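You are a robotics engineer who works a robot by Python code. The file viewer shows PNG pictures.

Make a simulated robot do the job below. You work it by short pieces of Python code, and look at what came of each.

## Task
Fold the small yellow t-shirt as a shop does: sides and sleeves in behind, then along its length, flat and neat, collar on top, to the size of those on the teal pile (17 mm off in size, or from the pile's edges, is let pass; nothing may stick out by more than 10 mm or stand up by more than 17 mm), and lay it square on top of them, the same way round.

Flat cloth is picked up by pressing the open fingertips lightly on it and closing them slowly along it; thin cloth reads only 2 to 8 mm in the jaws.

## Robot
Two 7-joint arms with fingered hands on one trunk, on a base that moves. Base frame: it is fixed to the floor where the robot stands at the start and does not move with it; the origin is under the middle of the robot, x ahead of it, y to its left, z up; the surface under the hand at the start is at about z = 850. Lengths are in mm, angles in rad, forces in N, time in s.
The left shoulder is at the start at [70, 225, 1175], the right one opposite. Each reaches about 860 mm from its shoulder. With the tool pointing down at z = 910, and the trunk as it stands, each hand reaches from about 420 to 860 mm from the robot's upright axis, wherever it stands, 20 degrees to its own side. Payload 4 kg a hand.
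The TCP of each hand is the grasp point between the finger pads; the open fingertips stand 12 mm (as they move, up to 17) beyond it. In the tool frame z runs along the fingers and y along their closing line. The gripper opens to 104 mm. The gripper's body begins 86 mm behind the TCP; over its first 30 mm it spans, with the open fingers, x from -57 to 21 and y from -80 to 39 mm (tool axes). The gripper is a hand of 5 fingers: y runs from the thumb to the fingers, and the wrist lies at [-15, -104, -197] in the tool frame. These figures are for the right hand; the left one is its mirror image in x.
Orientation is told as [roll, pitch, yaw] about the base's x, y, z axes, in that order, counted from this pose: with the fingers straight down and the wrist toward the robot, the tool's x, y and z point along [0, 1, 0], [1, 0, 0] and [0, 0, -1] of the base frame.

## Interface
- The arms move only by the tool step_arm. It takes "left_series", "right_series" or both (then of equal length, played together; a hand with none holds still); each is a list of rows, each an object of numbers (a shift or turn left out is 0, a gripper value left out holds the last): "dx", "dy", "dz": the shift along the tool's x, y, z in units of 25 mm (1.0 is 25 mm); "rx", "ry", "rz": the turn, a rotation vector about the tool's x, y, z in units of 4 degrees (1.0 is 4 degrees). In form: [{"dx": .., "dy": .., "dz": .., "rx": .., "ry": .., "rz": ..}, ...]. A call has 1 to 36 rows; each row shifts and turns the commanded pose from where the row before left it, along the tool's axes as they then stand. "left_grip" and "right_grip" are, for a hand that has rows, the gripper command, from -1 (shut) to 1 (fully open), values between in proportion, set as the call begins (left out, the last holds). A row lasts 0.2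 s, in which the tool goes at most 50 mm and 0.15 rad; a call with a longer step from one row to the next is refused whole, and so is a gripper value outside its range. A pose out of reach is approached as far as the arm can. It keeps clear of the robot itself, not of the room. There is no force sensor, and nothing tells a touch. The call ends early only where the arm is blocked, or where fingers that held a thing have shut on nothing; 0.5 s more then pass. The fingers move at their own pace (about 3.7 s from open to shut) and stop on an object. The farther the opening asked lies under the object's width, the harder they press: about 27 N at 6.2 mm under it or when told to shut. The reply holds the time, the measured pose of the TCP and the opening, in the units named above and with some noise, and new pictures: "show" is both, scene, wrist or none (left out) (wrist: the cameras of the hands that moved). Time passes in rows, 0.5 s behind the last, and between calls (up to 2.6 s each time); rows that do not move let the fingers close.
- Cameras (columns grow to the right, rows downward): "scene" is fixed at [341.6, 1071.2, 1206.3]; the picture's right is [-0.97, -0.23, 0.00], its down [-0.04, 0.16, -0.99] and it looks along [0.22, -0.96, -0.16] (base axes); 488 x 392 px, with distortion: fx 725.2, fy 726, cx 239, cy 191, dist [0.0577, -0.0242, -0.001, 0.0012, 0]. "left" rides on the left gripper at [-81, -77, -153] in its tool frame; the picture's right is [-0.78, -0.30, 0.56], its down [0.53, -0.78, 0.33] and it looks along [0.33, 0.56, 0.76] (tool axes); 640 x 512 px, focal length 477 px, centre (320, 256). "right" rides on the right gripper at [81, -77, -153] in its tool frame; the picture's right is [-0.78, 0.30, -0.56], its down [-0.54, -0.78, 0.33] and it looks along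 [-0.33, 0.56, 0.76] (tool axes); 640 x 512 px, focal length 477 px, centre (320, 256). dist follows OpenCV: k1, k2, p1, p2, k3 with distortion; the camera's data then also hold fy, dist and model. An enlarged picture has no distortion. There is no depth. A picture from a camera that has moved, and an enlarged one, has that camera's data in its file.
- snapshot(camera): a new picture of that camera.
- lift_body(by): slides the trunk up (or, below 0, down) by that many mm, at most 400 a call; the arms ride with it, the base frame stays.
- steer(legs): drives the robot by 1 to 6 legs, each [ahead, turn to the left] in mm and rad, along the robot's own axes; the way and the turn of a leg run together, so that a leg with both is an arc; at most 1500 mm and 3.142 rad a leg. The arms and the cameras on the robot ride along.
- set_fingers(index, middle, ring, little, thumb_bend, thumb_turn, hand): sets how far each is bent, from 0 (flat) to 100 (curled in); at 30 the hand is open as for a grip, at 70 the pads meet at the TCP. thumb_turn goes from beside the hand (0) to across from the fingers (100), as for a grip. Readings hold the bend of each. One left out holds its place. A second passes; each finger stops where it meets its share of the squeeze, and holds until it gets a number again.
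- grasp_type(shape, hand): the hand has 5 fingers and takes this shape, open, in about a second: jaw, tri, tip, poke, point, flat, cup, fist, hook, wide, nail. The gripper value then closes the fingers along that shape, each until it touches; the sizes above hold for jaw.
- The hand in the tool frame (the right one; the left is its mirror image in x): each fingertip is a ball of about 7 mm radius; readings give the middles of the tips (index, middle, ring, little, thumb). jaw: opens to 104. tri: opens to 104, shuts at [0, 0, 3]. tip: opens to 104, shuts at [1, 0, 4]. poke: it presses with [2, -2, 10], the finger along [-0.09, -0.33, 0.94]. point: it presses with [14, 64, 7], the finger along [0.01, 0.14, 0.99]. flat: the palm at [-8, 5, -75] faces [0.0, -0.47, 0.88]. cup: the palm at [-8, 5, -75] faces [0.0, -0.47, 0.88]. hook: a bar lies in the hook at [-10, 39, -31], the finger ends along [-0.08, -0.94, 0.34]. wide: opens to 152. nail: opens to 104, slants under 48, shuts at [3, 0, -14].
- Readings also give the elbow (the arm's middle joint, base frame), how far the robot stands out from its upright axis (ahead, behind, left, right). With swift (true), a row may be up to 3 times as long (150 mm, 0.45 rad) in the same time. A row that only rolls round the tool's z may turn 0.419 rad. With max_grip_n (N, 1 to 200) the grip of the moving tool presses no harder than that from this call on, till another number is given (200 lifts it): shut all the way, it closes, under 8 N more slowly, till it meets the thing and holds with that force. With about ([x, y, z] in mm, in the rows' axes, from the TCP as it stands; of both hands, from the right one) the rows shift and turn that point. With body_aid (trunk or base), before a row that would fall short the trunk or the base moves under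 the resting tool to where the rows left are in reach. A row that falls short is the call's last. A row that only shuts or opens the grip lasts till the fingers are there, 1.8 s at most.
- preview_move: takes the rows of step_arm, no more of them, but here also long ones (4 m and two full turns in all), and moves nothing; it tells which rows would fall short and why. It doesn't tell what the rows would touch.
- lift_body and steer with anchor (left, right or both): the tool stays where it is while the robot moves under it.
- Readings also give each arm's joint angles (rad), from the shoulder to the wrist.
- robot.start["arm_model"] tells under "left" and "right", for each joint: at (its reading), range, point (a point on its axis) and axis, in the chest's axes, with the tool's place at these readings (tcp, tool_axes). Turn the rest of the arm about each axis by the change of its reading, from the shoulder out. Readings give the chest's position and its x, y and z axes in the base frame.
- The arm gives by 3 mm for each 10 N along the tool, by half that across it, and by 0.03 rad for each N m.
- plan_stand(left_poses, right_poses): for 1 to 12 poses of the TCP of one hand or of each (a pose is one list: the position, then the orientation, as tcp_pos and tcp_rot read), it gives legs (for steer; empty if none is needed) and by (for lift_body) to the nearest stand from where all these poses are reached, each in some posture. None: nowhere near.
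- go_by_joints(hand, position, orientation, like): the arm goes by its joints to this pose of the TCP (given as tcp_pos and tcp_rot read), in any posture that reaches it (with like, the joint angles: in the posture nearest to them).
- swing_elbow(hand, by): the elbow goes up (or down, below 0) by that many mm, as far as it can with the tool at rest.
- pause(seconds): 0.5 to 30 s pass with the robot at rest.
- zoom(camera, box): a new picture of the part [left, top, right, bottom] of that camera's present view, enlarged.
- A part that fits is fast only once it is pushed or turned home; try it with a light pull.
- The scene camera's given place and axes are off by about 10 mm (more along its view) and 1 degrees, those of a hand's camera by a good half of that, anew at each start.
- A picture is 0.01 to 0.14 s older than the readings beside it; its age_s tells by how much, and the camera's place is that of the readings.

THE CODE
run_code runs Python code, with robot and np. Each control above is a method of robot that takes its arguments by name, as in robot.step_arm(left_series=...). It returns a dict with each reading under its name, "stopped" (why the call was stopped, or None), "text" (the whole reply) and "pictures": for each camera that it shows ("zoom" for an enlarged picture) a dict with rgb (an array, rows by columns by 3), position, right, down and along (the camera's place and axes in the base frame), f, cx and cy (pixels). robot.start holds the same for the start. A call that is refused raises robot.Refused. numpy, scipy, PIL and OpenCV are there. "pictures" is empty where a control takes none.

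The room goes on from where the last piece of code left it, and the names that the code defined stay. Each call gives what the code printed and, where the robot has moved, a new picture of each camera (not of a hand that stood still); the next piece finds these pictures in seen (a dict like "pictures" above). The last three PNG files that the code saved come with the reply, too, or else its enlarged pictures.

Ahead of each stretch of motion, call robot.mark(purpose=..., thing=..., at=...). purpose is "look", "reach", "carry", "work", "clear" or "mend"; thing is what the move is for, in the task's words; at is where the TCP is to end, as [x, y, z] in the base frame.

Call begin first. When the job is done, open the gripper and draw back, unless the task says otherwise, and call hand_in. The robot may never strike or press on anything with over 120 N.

Request:
begin()

```text
The code runs in /workdir/runs/start0.
t: 0.0
left_tcp_pos: [532.9, 266.6, 1120.8]
left_tcp_rot: [0.0, 0.002, 0.0]
left_opening: 103.6
left_shape: jaw
left_bend: [30.0, 30.0, 30.0, 30.0, 30.0, 97.0]
left_fingertips: [[-5.7, 57.9, 2.7], [11.4, 58.8, 4.1], [27.7, 59.6, -0.7], [42.8, 57.2, -18.9], [0.7, -59.2, 1.9]]
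left_joint angles: [1.424, 0.988, -0.908, 1.96, 1.183, -1.688, 0.808]
left_elbow: [264.0, 492.0, 1159.0]
right_tcp_pos: [468.2, -200.0, 1115.3]
right_tcp_rot: [0.0, 0.0, -0.002]
right_opening: 103.6
right_shape: jaw
right_bend: [30.0, 30.0, 30.0, 30.0, 30.0, 97.0]
right_fingertips: [[6.1, 57.3, 3.4], [-11.0, 59.2, 4.1], [-27.7, 59.4, -0.4], [-42.6, 57.1, -19.8], [-1.1, -59.4, 2.3]]
right_joint angles: [1.494, 0.925, -0.969, 2.208, 1.23, -1.803, 1.115]
right_elbow: [282.0, -479.0, 1171.0]
trunk travel left (down, up): [-670.0, 270.0]
robot x, y, heading: [1.5, -0.6, -0.0]
stands out: [610.0, 270.0, 570.0, 550.0]
chest position: [0.2, -0.0, 1175.4]
chest axes: [[1.0, 0.0, -0.0002], [0.0, 1.0, 0.0], [0.0002, 0.0, 1.0]]
at 0 s; pictures: scene, right, left
```

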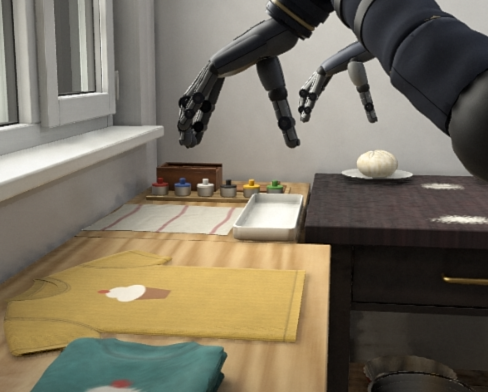

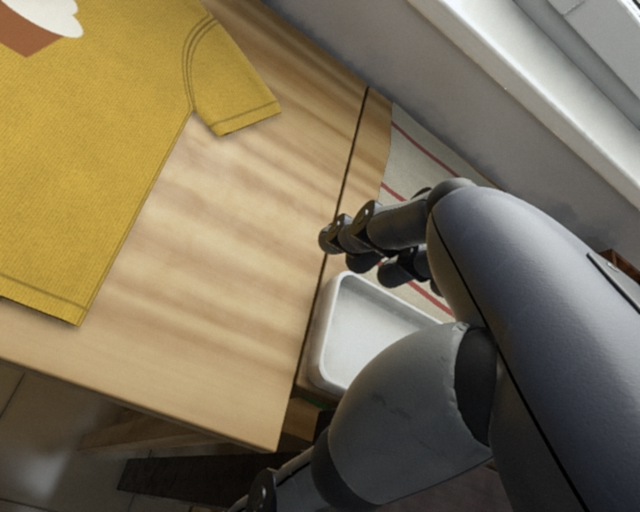

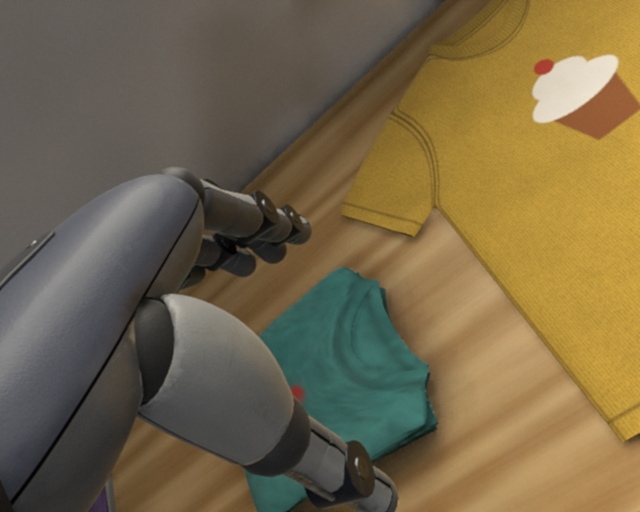

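```python
from PIL import Image
import cv2, json
st=robot.start
print(st.keys())
for k,p in st['pictures'].items():
    print(k,{a:(b if a!='rgb' else b.shape) for a,b in p.items()})
print(json.dumps(st['arm_model'],default=lambda o:np.array(o).tolist()))
z=robot.zoom(camera='scene',box=[0,200,360,392])
p=z['pictures']['zoom'];print({a:(b if a!='rgb' else b.shape) for a,b in p.items()})
Image.fromarray(p['rgb']).save('z1.png')
```

```text
dict_keys(['stopped', 'text', 't', 'left_tcp_pos', 'left_tcp_rot', 'left_opening', 'left_shape', 'left_bend', 'left_fingertips', 'left_joint angles', 'left_elbow', 'right_tcp_pos', 'right_tcp_rot', 'right_opening', 'right_shape', 'right_bend', 'right_fingertips', 'right_joint angles', 'right_elbow', 'trunk travel left (down, up)', 'robot x, y, heading', 'stands out', 'chest position', 'chest axes', 'pictures', 'arm_model'])
scene {'position': array([ 341.6, 1071.2, 1206.3]), 'right': array([-0.9743, -0.2255,  0.    ]), 'down': array([-0.0363,  0.157 , -0.9869]), 'along': array([ 0.2225, -0.9615, -0.1611]), 'f': 725.2, 'cx': 239.0, 'cy': 191.0, 'fy': 726.0, 'dist': array([ 0.0577, -0.0242, -0.001 ,  0.0012,  0.    ]), 'model': 'radial', 'age_s': 0.128, 'rgb': (392, 488, 3)}
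right {'position': array([ 392.2, -118.9, 1269. ]), 'right': array([ 0.2951, -0.7759,  0.5576]), 'down': array([-0.7774, -0.5342, -0.3321]), 'along': array([ 0.5555, -0.3355, -0.7608]), 'f': 477.4, 'cx': 320.0, 'cy': 256.0, 'age_s': 0.13, 'rgb': (512, 640, 3)}
left {'position': array([ 456.1,  185.2, 1273.4]), 'right': array([-0.2951, -0.777 , -0.5561]), 'down': array([-0.7776,  0.5335, -0.3327]), 'along': array([ 0.5552,  0.3342, -0.7617]), 'f': 477.4, 'cx': 320.0, 'cy': 256.0, 'age_s': 0.115, 'rgb': (512, 640, 3)}
{"left": {"at": [1.42419, 0.98873, -0.90705, 1.96053, 1.18368, -1.68704, 0.80879], "range": [[-1.15192, 2.96706], [-0.40143, 2.56563], [-2.56563, 2.56563], [0.03491, 2.51327], [-2.86234, 2.86234], [-2.00713, 2.00713], [-3.00197, 3.00197]], "point": [[69.8, 155.0, 0.1], [69.8, 225.0, 0.1], [123.7, 307.7, -7.9], [264.1, 492.0, -16.1], [327.3, 432.9, 36.5], [428.2, 281.6, 143.0], [461.2, 281.6, 99.1]], "axis": [[0.0, -1.0, 0.0], [0.1459, 0.0, 0.9893], [-0.5439, -0.8353, 0.0802], [0.3942, -0.3387, -0.8543], [-0.4786, 0.7179, -0.5055], [-0.5776, -0.691, -0.4345], [-0.6013, 0.0001, 0.7991]], "slides": [false, false, false, false, false, false, false], "tcp": [532.5, 266.5, -54.3], "tool_axes": [[-0.0007, 1.0, -0.0007], [1.0, 0.0007, -0.0007], [-0.0007, -0.0007, -1.0]]}, "right": {"at": [1.49453, 0.92502, -0.96866, 2.20784, 1.22958, -1.8031, 1.11474], "range": [[-1.15192, 2.96706], [-0.40143, 2.56563], [-2.56563, 2.56563], [0.03491, 2.51327], [-2.86234, 2.86234], [-2.00713, 2.00713], [-3.00197, 3.00197]], "point": [[69.8, -155.0, 0.1], [69.8, -225.0, 0.1], [129.2, -304.1, -4.5], [281.8, -478.7, -4.7], [320.1, -398.9, 44.4], [363.4, -214.8, 137.4], [396.5, -214.9, 93.5]], "axis": [[0.0, -1.0, 0.0], [-0.076, 0.0, -0.9971], [0.6001, -0.7986, -0.0457], [-0.3885, -0.3409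, 0.8561], [0.2052, 0.8737, 0.4411], [0.7165, -0.4411, 0.5404], [0.6015, -0.0015, -0.7989]], "slides": [false, false, false, false, false, false, false], "tcp": [467.8, -200.1, -59.9], "tool_axes": [[0.0015, 1.0, -0.0008], [1.0, -0.0015, -0.0004], [-0.0004, -0.0008, -1.0]]}}
{'position': array([ 341.6, 1071.2, 1206.3]), 'right': array([-0.9743, -0.2255,  0.    ]), 'down': array([-0.0363,  0.157 , -0.9869]), 'along': array([ 0.2225, -0.9615, -0.1611]), 'f': 986.8, 'cx': 323.6, 'cy': 116.6, 'age_s': 0.128, 'rgb': (392, 488, 3)}
at 0 s; pictures: z1.png
```

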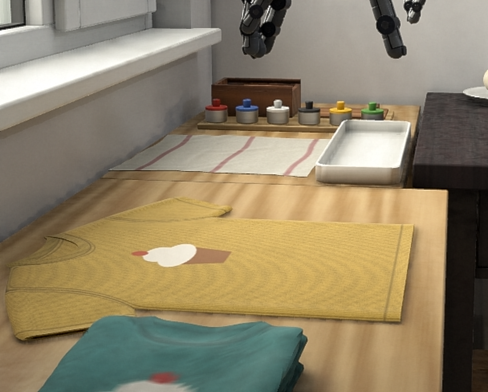

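```python
def proj(p,X):
    X=np.atleast_2d(np.array(X,float)); d=X-np.array(p['position'])
    x=d@np.array(p['right']);y=d@np.array(p['down']);z=d@np.array(p['along'])
    a=x/z;b=y/z
    if 'dist' in p and p.get('dist') is not None:
        k1,k2,p1,p2,k3=p['dist'];r2=a*a+b*b
        rad=1+k1*r2+k2*r2**2+k3*r2**3
        a,b=a*rad+2*p1*a*b+p2*(r2+2*a*a), b*rad+p1*(r2+2*b*b)+2*p2*a*b
    u=p['f']*a+p['cx'];v=p.get('fy',p['f'])*b+p['cy']
    u[z<=1]=-1e4
    return np.stack([u,v],-1)
def ray(p,u,v):
    a=(u-p['cx'])/p['f'];b=(v-p['cy'])/p.get('fy',p['f'])
    if 'dist' in p and p.get('dist') is not None:
        r=cv2.undistortPoints(np.array([[[a,b]]],float),np.eye(3),np.array(p['dist'],float))[0,0];a,b=r
    d=a*np.array(p['right'])+b*np.array(p['down'])+np.array(p['along'])
    return d/np.linalg.norm(d)
def bp(p,u,v,z=850):
    d=ray(p,u,v);o=np.array(p['position']);return o+d*(z-o[2])/d[2]
def tri(obs):
    A=np.zeros((3,3));b=np.zeros(3)
    for p,u,v in obs:
        d=ray(p,u,v);M=np.eye(3)-np.outer(d,d);A+=M;b+=M@np.array(p['position'])
    X=np.linalg.solve(A,b)
    return X,[np.round(proj(p,X)[0]-[u,v],1) for p,u,v in obs]
def ortho(p,z=850,xr=(300,900),yr=(-350,550),s=1.2,grid=True):
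    W=int((yr[1]-yr[0])*s);H=int((xr[1]-xr[0])*s)
    yy,xx=np.meshgrid(yr[1]-np.arange(W)/s,xr[1]-np.arange(H)/s)
    uv=proj(p,np.stack([xx.ravel(),yy.ravel(),np.full(xx.size,z)],-1)).reshape(H,W,2).astype(np.float32)
    im=cv2.remap(np.ascontiguousarray(p['rgb']),uv[...,0],uv[...,1],cv2.INTER_CUBIC)
    if grid:
        o=im.copy()
        for x in range(int(np.ceil(xr[0]/50))*50,int(xr[1])+1,50):
            r=int(round((xr[1]-x)*s));cv2.line(o,(0,r),(W,r),(255,255,255),1);cv2.putText(im,str(x),(2,r-2),0,0.4,(255,0,255),1);cv2.putText(o,str(x),(2,r-2),0,0.4,(255,0,255),1)
        for y in range(int(np.ceil(yr[0]/50))*50,int(yr[1])+1,50):
            c=int(round((yr[1]-y)*s));cv2.line(o,(c,0),(c,H),(255,255,255),1);cv2.putText(im,str(y),(c+2,12),0,0.4,(255,0,255),1);cv2.putText(o,str(y),(c+2,12),0,0.4,(255,0,255),1)
        im=cv2.addWeighted(im,0.75,o,0.25,0)
    return im
def save(im,n): Image.fromarray(im).save(n)
P0=st['pictures']
for k in P0: save(ortho(P0[k]),f'o_{k}.png')
```

```text
at 0 s; pictures: o_scene.png, o_right.png, o_left.png
```

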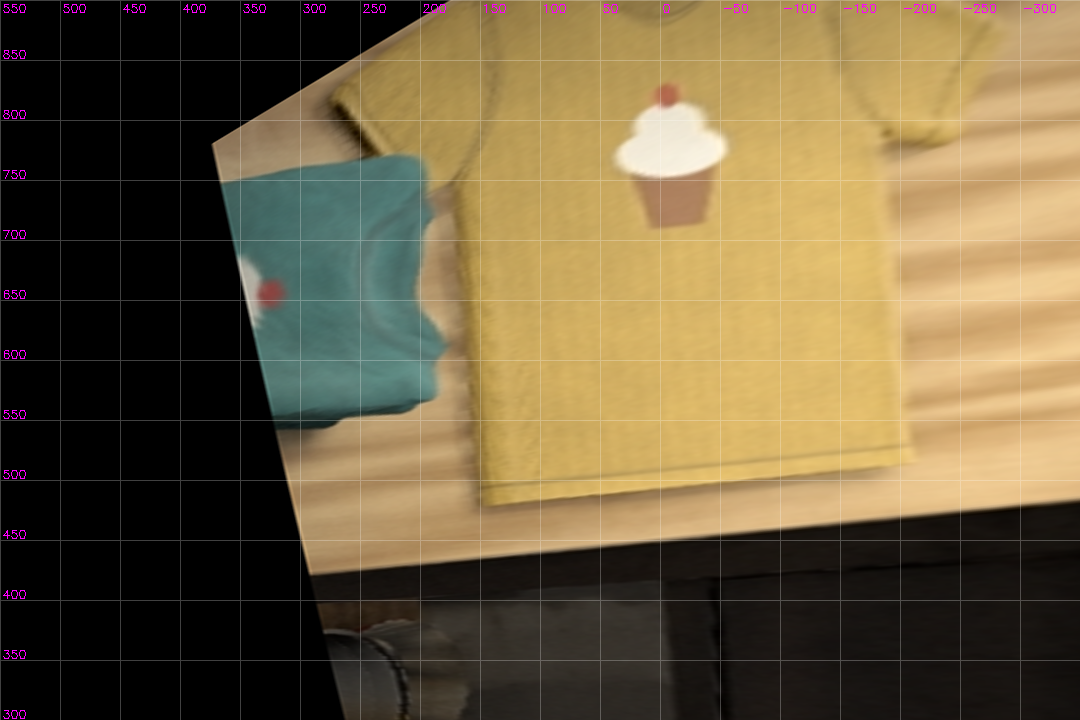

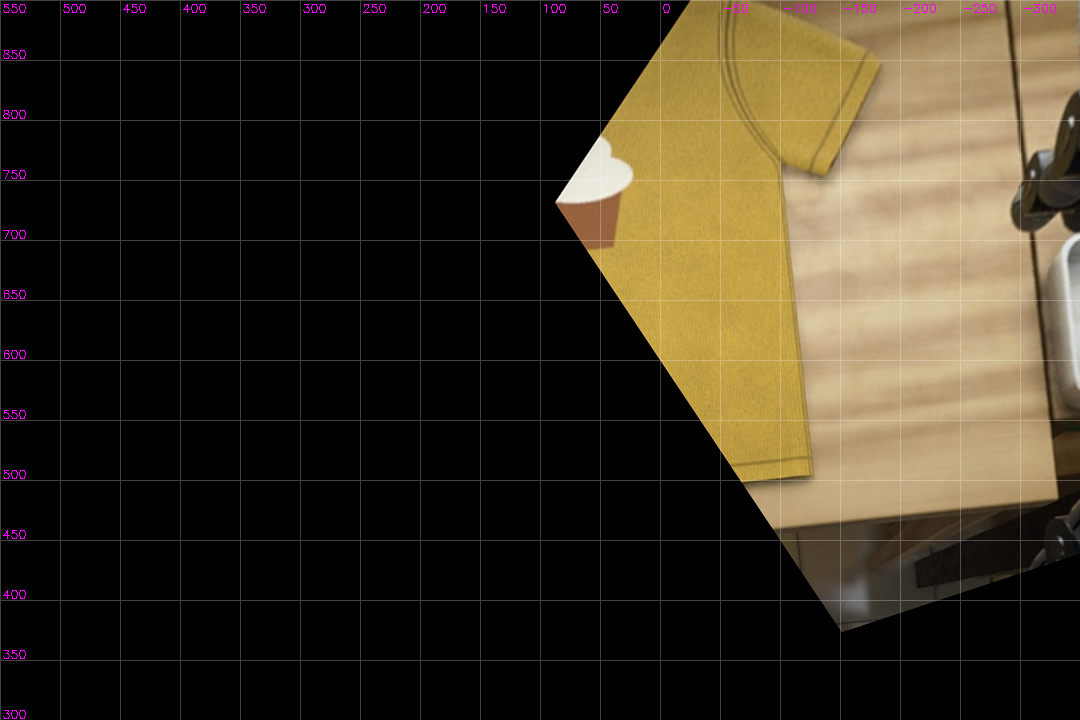

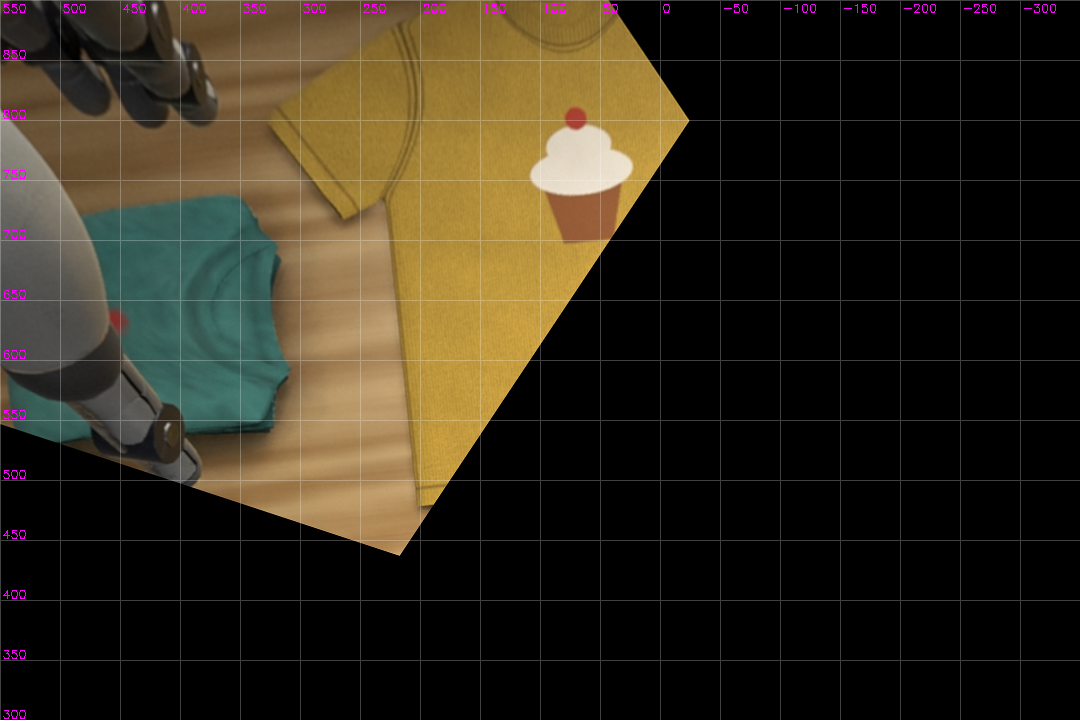

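```python
def zm(cam,box,n=None,up=2):
    p=robot.zoom(camera=cam,box=box)['pictures']['zoom']
    if n:
        im=Image.fromarray(p['rgb']);im=im.resize((im.width*up,im.height*up),Image.LANCZOS);im.save(n)
    return p
a=zm('scene',[0,240,170,376],'a.png')
b=zm('scene',[110,280,250,392],'b.png')
c=zm('left',[220,250,470,450],'c.png')
```

```text
at 0 s; pictures: a.png, b.png, c.png
```

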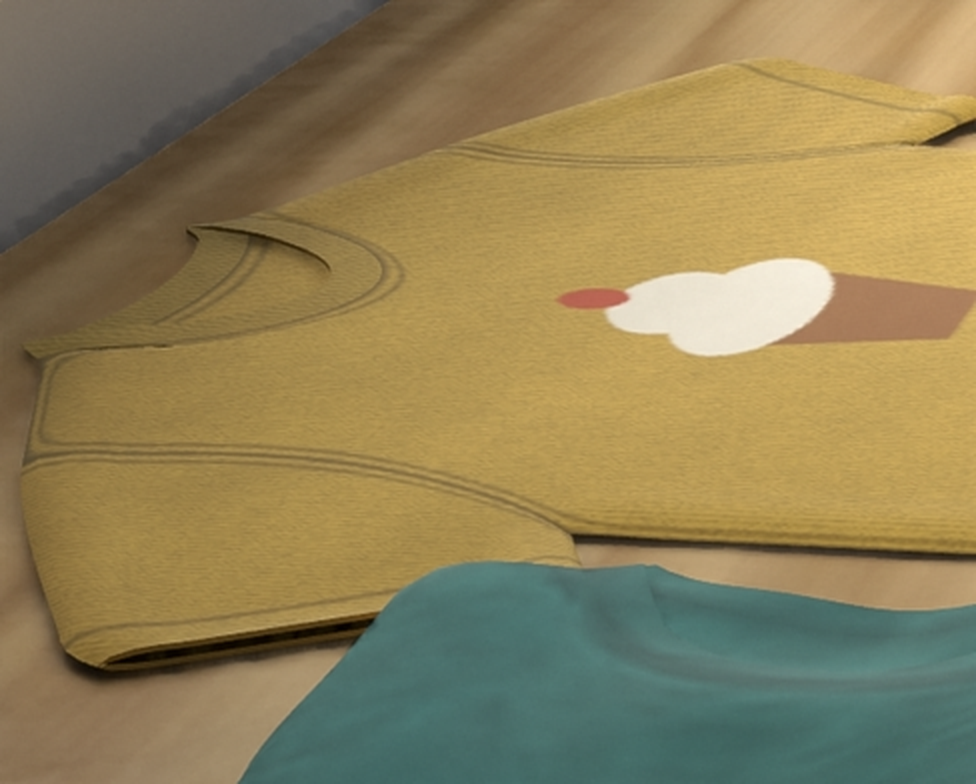

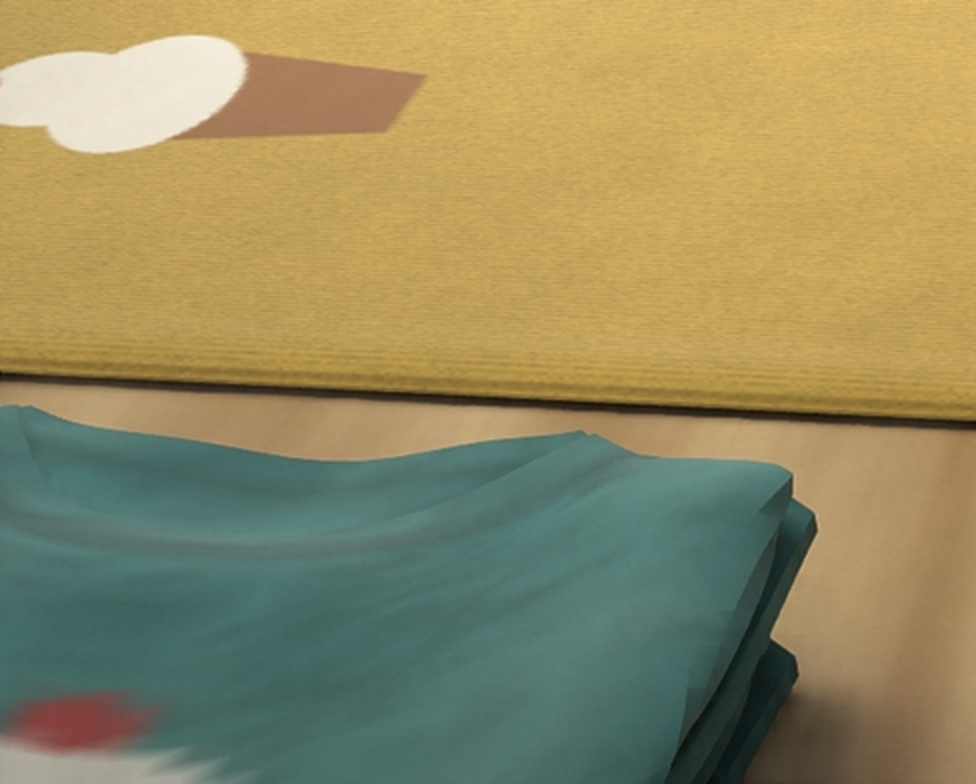

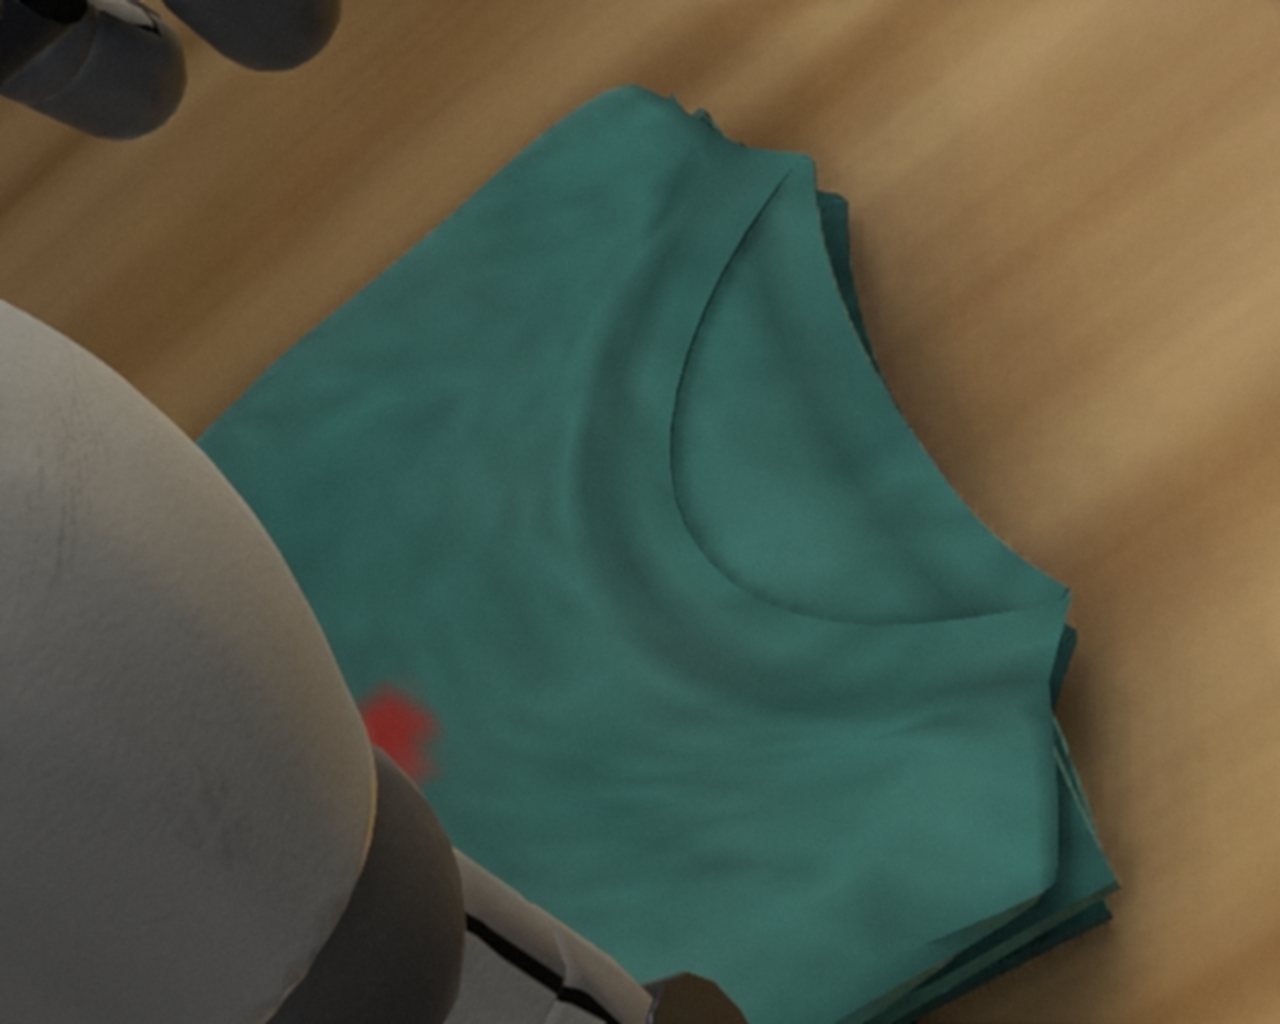

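```python
def big(p,n,up=2,step=50):
    im=cv2.resize(np.ascontiguousarray(p['rgb']),None,fx=up,fy=up,interpolation=cv2.INTER_CUBIC)
    H,W=p['rgb'].shape[:2]
    for u in range(0,W,step):
        cv2.line(im,(u*up,0),(u*up,8),(255,0,255),1);cv2.putText(im,str(u),(u*up+2,20),0,0.4,(255,0,255),1)
    for v in range(0,H,step):
        cv2.line(im,(0,v*up),(8,v*up),(255,0,255),1);cv2.putText(im,str(v),(10,v*up+4),0,0.4,(255,0,255),1)
    save(im,n)
big(P0['scene'],'a.png',3);big(P0['left'],'b.png');big(P0['right'],'c.png')
```

```text
at 0 s; pictures: a.png, b.png, c.png
```

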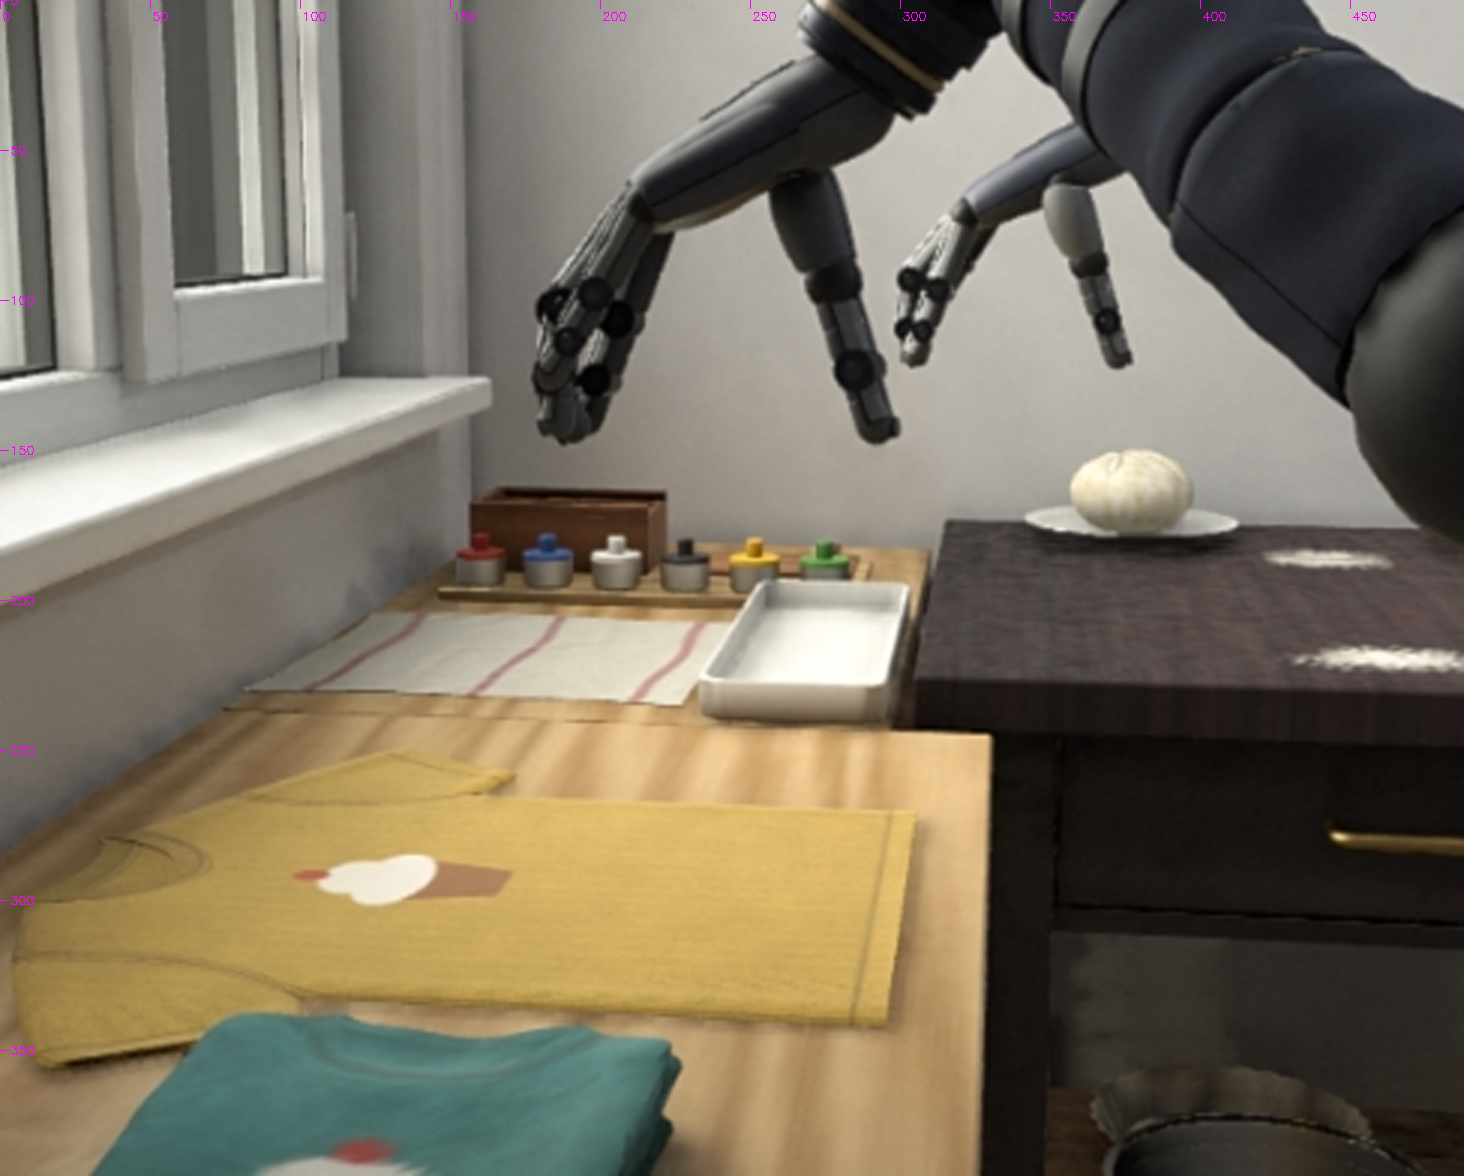

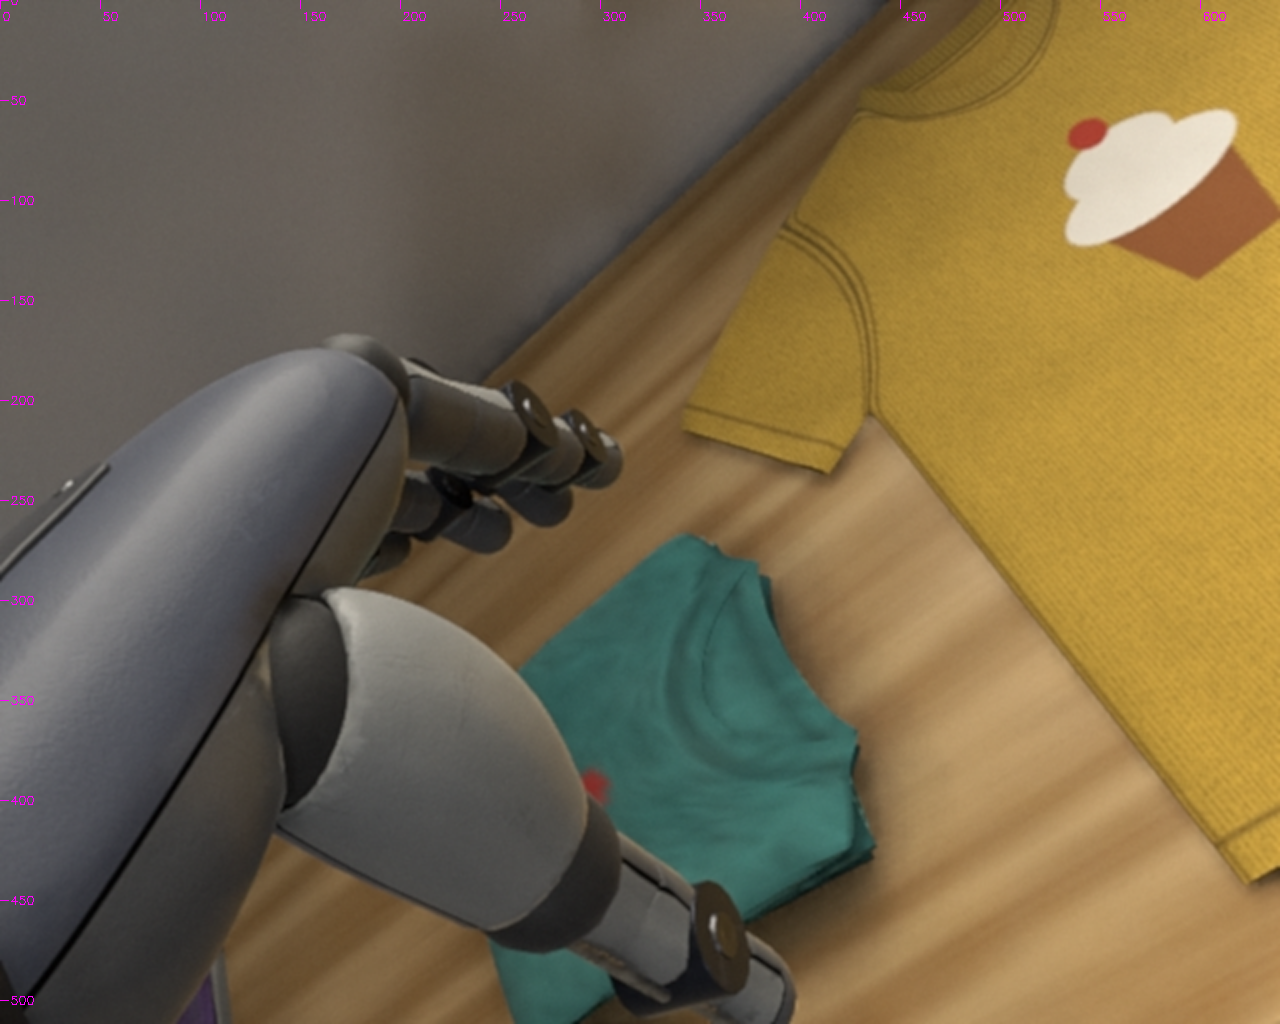

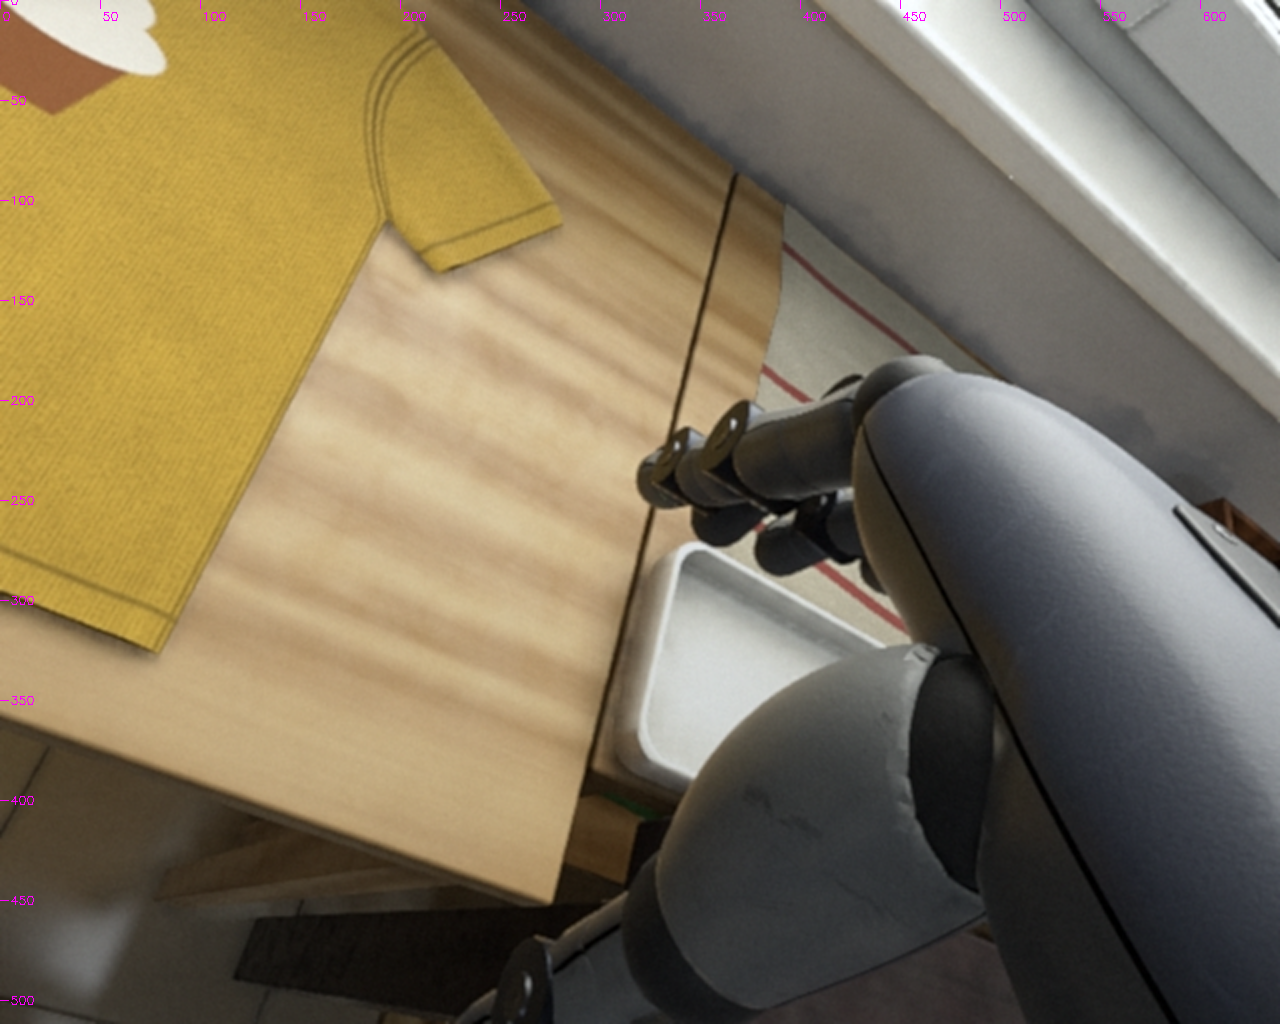

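```python
from scipy.spatial.transform import Rotation as Rot
from scipy.optimize import least_squares
R0=np.array([[0,1,0],[1,0,0],[0,0,-1.]]).T
def rpy2R(r): return Rot.from_euler('xyz',r).as_matrix()@R0
def R2rpy(R): return Rot.from_matrix(R@R0.T).as_euler('xyz')
def camR(p): return np.array([p['right'],p['down'],p['along']],float).T
def corr(p,e):
    q=dict(p);R=camR(p);q['position']=np.array(p['position'])+R@e[:3];R=R@Rot.from_rotvec(e[3:]).as_matrix()
    q['right'],q['down'],q['along']=R.T;return q
def S(u,v):return ('scene',u/3-.33,v/3-.33)
def L(u,v):return ('left',u/2-.25,v/2-.25)
def Rr(u,v):return ('right',u/2-.25,v/2-.25)
pts={'cherry':([S(310,875),L(1087,134)],'s'),'cupL':([S(501,895),L(1198,279)],'s'),'cupR':([S(513,872),Rr(54,114),L(1283,213)],'s'),
'hemL':([S(886,1022),L(1250,882)],'s'),'hemR':([S(915,811),Rr(158,653)],'s'),'pitR':([S(478,794),Rr(386,221)],'s'),
'slRlo':([S(516,774),Rr(440,271)],'s'),'slRup':([S(408,750),Rr(562,224)],'s'),'pitL':([S(302,995),L(872,413)],'s'),'slLup':([S(48,1064),L(683,428)],'s'),
'tabFR':([S(991,736),Rr(552,904)],'t'),'tabBR':([S(225,709),Rr(736,173)],'t'),'tcherry':([S(363,1151),L(592,787)],None),
'tcolN':([S(580,1025),L(857,732)],None),'tcolF':([S(343,1015),L(756,561)],None),'shL':([S(14,958),L(790,222)],'s'),'shR':([S(240,797),Rr(425,30)],'s')}
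def tipw(r,h,i): return np.array(r[h+'_tcp_pos'])+rpy2R(r[h+'_tcp_rot'])@np.array(r[h+'_fingertips'][i])
known=[(S(877,425),tipw(st,'left',4)),(S(1117,355),tipw(st,'right',4)),(L(597,462),tipw(st,'left',0)),(Rr(664,481),tipw(st,'right',0))]
names=list(pts);cams=['scene','left','right']
X0=np.array([bp(P0[pts[n][0][1][0]],*pts[n][0][1][1:],z=857 if pts[n][1] else 890) for n in names])
def res(x):
    E=x[:18].reshape(3,6);zs,zt=x[18:20];X=x[20:].reshape(-1,3);C={c:corr(P0[c],E[i]) for i,c in enumerate(cams)}
    r=[E[0,:3]/10,E[0,3:]/0.017,E[1,:3]/4,E[1,3:]/0.008,E[2,:3]/4,E[2,3:]/0.008,[(zs-zt-6)/3,(zt-850)/5]]
    for n,Xi in zip(names,X):
        for c,u,v in pts[n][0]: r.append((proj(C[c],Xi)[0]-[u,v])/0.8)
        if pts[n][1]=='s': r.append([(Xi[2]-zs)/1.5])
        if pts[n][1]=='t': r.append([(Xi[2]-zt)/1])
    for (c,u,v),Xi in known: r.append((proj(C[c],Xi)[0]-[u,v])/2)
    return np.concatenate(r)
s=least_squares(res,np.r_[np.zeros(18),856,850,X0.ravel()],x_scale='jac')
print(s.cost);E=s.x[:18].reshape(3,6);print(np.round(E,4),s.x[18:20]);X=s.x[20:].reshape(-1,3)
for n,x in zip(names,X):print(n,x.round(1))
EC={c:E[i].copy() for i,c in enumerate(cams)}
C={c:corr(P0[c],EC[c]) for c in cams}
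# wall, sill
print('wall',bp(C['left'],445,0),bp(C['left'],245,187),bp(C['right'],265,0),bp(C['right'],368,86))
print('front edge',bp(C['scene'],330,246),bp(C['scene'],327,391),bp(C['right'],0,358))
def plane(p,a,b):
    n=np.cross(ray(p,*a),ray(p,*b));n/=np.linalg.norm(n);return n,n@p['position']
for nm,a,b in [('sill low',((0,620/3),(490/3,408/3)),((428,35),(640,213))),('sill top',((0,560/3),(490/3,380/3)),((422,0),(640,183)))]:
    n1,d1=plane(C['scene'],*a);n2,d2=plane(C['right'],*b)
    for y in (-300,0,300): print(nm,np.linalg.solve([n1,n2,[0,1,0]],[d1,d2,y]).round())
ims=[ortho(C[c],z=856,xr=(400,1020),yr=(-330,620),s=1.3) for c in cams]
for c,i in zip(cams,ims): save(i,f'o_{c}.png')
```

```text
20.889703776850308
[[-3.5122e+00  1.3402e+00 -9.4770e+00 -1.2000e-02 -4.9000e-03 -3.1000e-03]
 [-1.0173e+00  1.7785e+00 -8.0858e+00  1.0100e-02 -1.9000e-03  3.2000e-03]
 [ 4.0726e+00 -4.9266e+00  3.9194e+00 -2.6000e-03  1.6000e-03  2.1000e-03]] [854.81478386 848.60403186]
cherry [801.6  66.1 854.7]
cupL [695.1  76.6 855.6]
cupR [701.2  34.9 854.1]
hemL [476.5 199.4 855.2]
hemR [ 510.7 -129.8  854.1]
pitR [ 768.2 -104.5  853.5]
slRlo [ 758.9 -142.   855.8]
slRup [ 847.6 -187.4  855.3]
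pitL [734.2 227.  854.7]
slLup [800.7 324.5 855.1]
tabFR [ 491.4 -335.8  848.7]
tabBR [1018.5 -283.6  848.4]
tcherry [619.7 433.5 886.6]
tcolN [582.7 299.4 882.3]
tcolF [680.4 308.7 881.9]
shL [884.1 210.5 853.4]
shR [903.8 -60.2 856.4]
wall [985.67486305  87.95633139 850.        ] [950.0274166 443.0997424 850.       ] [1007.89077755  -97.11495532  850.        ] [1015.55562389 -283.12003695  850.        ]
front edge [ 489.50332713 -324.10807044  850.        ] [421.63262067 324.38695403 850.        ] [466.01678124 -96.79200921 850.        ]
sill low [ 863. -300. 1047.]
sill low [ 748.    0. 1082.]
sill low [ 633.  300. 1118.]
sill top [ 881. -300. 1061.]
sill top [ 722.    0. 1108.]
sill top [ 562.  300. 1156.]
at 0 s; pictures: o_scene.png, o_left.png, o_right.png
```

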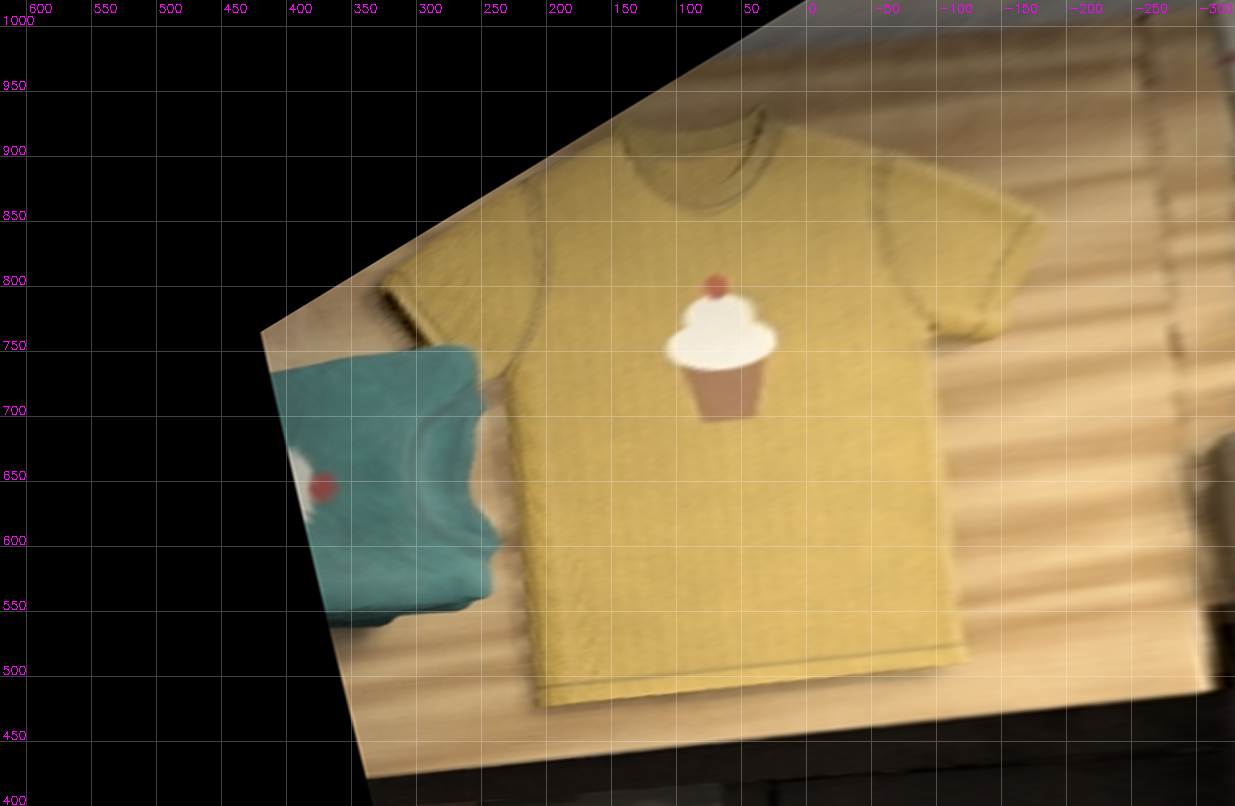

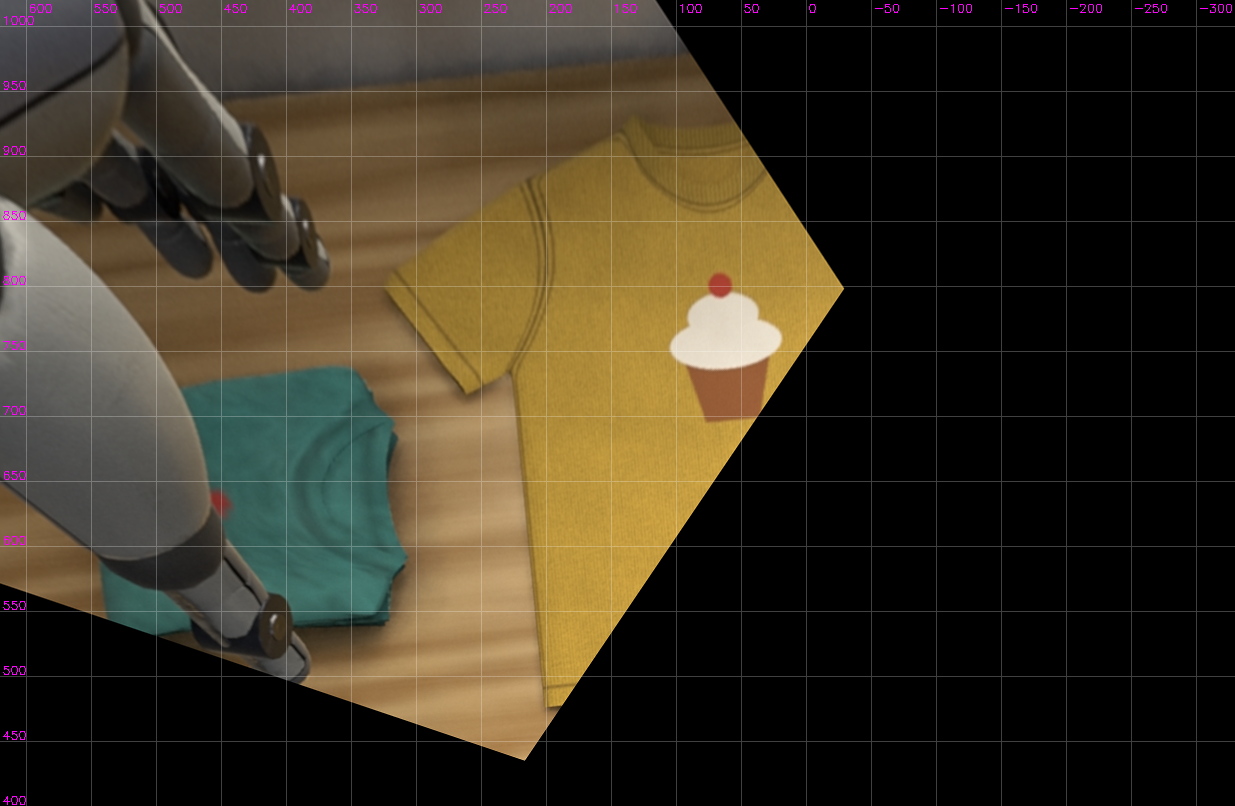

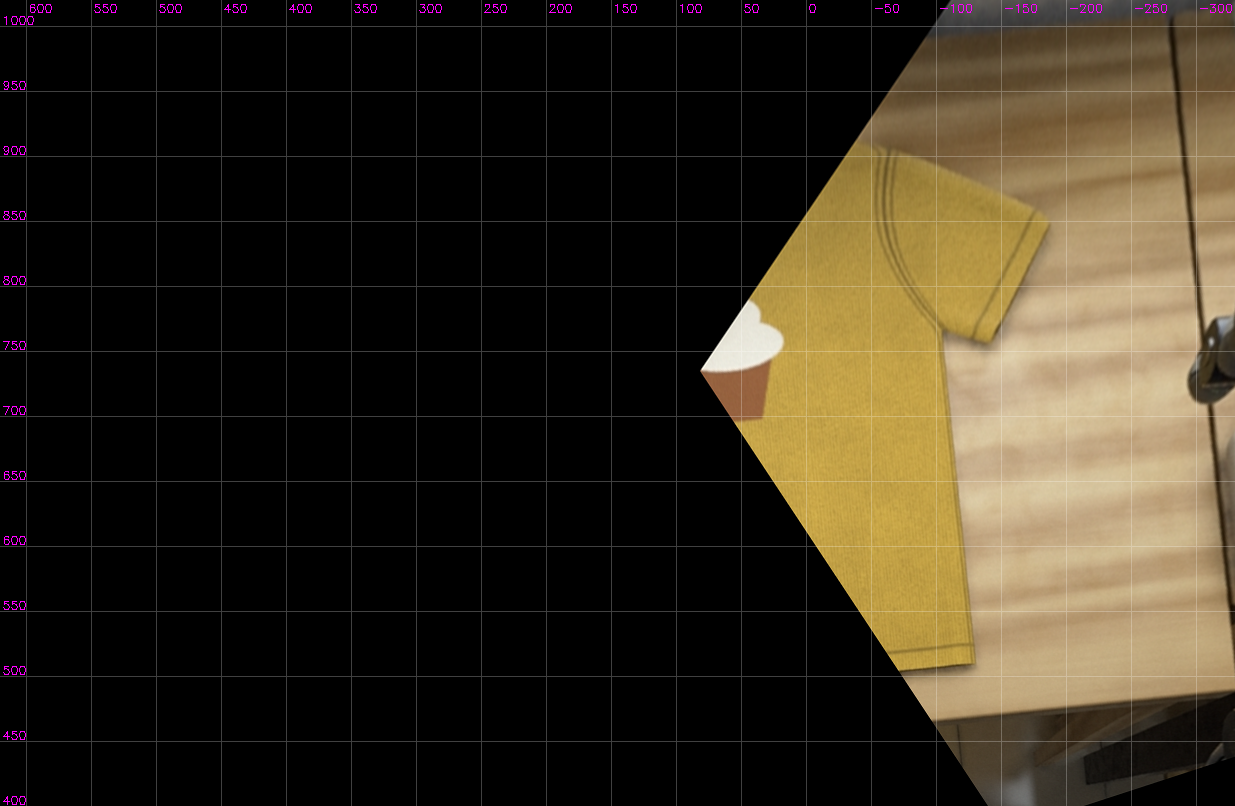

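```python
TH=np.arctan2(510.7-476.5,199.4+129.8);print(np.degrees(TH))
eu=np.array([np.cos(TH),np.sin(TH),0]);ev=np.array([-np.sin(TH),np.cos(TH),0]);ez=np.array([0,0,1.])
O=np.array([493.6,34.8,0])
def T2W(u,v,z): return O+u*eu+v*ev+z*ez
def W2T(X): d=np.array(X)-O;return np.array([d@eu,d@ev,d[2]])
for n,x in zip(names,X):print(n,W2T(x).round(1))
def orthoT(p,z=855,ur=(-80,520),vr=(-380,560),s=1.3,g=50):
    W=int((vr[1]-vr[0])*s);H=int((ur[1]-ur[0])*s)
    vv,uu=np.meshgrid(vr[1]-np.arange(W)/s,ur[1]-np.arange(H)/s)
    Pw=O+uu.reshape(-1,1)*eu+vv.reshape(-1,1)*ev+z*ez
    uv=proj(p,Pw).reshape(H,W,2).astype(np.float32)
    im=cv2.remap(np.ascontiguousarray(p['rgb']),uv[...,0],uv[...,1],cv2.INTER_CUBIC)
    o=im.copy()
    for x in range(int(np.ceil(ur[0]/g))*g,int(ur[1])+1,g):
        r=int(round((ur[1]-x)*s));cv2.line(o,(0,r),(W,r),(255,255,255),1)
        for q in (im,o):cv2.putText(q,str(x),(2,r-2),0,0.4,(255,0,255),1)
    for y in range(int(np.ceil(vr[0]/g))*g,int(vr[1])+1,g):
        c=int(round((vr[1]-y)*s));cv2.line(o,(c,0),(c,H),(255,255,255),1)
        for q in (im,o):cv2.putText(q,str(y),(c+2,12),0,0.4,(255,0,255),1)
    return cv2.addWeighted(im,0.75,o,0.25,0)
save(np.hstack([orthoT(C[c],z=882,ur=(40,320),vr=(220,520),s=2.4,g=20) for c in('left','scene')]),'a.png')
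# sill: rays cut with planes parallel to the wall
def cutU(p,u,v,U):
    d=ray(p,u,v);o=p['position'];t=(U-W2T(o)[0])/(d@eu);return W2T(o+t*d).round()
for U in (490,450,430,410,390):
    print(U,cutU(C['scene'],0,560/3,U),cutU(C['scene'],490/3,380/3,U),cutU(C['scene'],490/3,408/3,U),cutU(C['scene'],425/3,378/3,U),cutU(C['right'],440,0,U),cutU(C['right'],428,35,U))
```

```text
5.93107968598828
cherry [ 3.096e+02 -7.000e-01  8.547e+02]
cupL [204.7  20.8 855.6]
cupR [206.5 -21.3 854.1]
hemL [  0.  165.5 855.2]
hemR [   0.  -165.5  854.1]
pitR [ 258.7 -166.9  853.5]
slRlo [ 245.6 -203.2  855.8]
slRup [ 329.1 -257.6  855.3]
pitL [259.1 166.3 854.7]
slLup [335.4 256.4 855.1]
tabFR [ -40.5 -368.4  848.7]
tabBR [ 489.1 -371.   848.4]
tcherry [166.6 383.5 886.6]
tcolN [116.  254.  882.3]
tcolF [214.1 253.1 881.9]
shL [406.6 134.4 853.4]
shR [ 398.2 -136.8  856.4]
490 [ 490.  -44. 1009.] [  490. -1185.  1009.] [  490. -1183.   980.] [ 490. -925. 1033.] [ 490. -355. 1008.] [ 490. -378.  966.]
450 [ 450.   39. 1024.] [  450. -1017.  1024.] [  450. -1015.   997.] [ 450. -776. 1046.] [ 450. -341. 1025.] [ 450. -362.  986.]
430 [ 430.   80. 1031.] [ 430. -933. 1032.] [ 430. -931. 1006.] [ 430. -701. 1053.] [ 430. -334. 1034.] [ 430. -354.  996.]
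410 [ 410.  121. 1039.] [ 410. -848. 1039.] [ 410. -846. 1014.] [ 410. -627. 1059.] [ 410. -327. 1043.] [ 410. -347. 1006.]
390 [ 390.  163. 1046.] [ 390. -764. 1046.] [ 390. -762. 1023.] [ 390. -552. 1066.] [ 390. -320. 1052.] [ 390. -339. 1016.]
at 0 s; pictures: a.png
```

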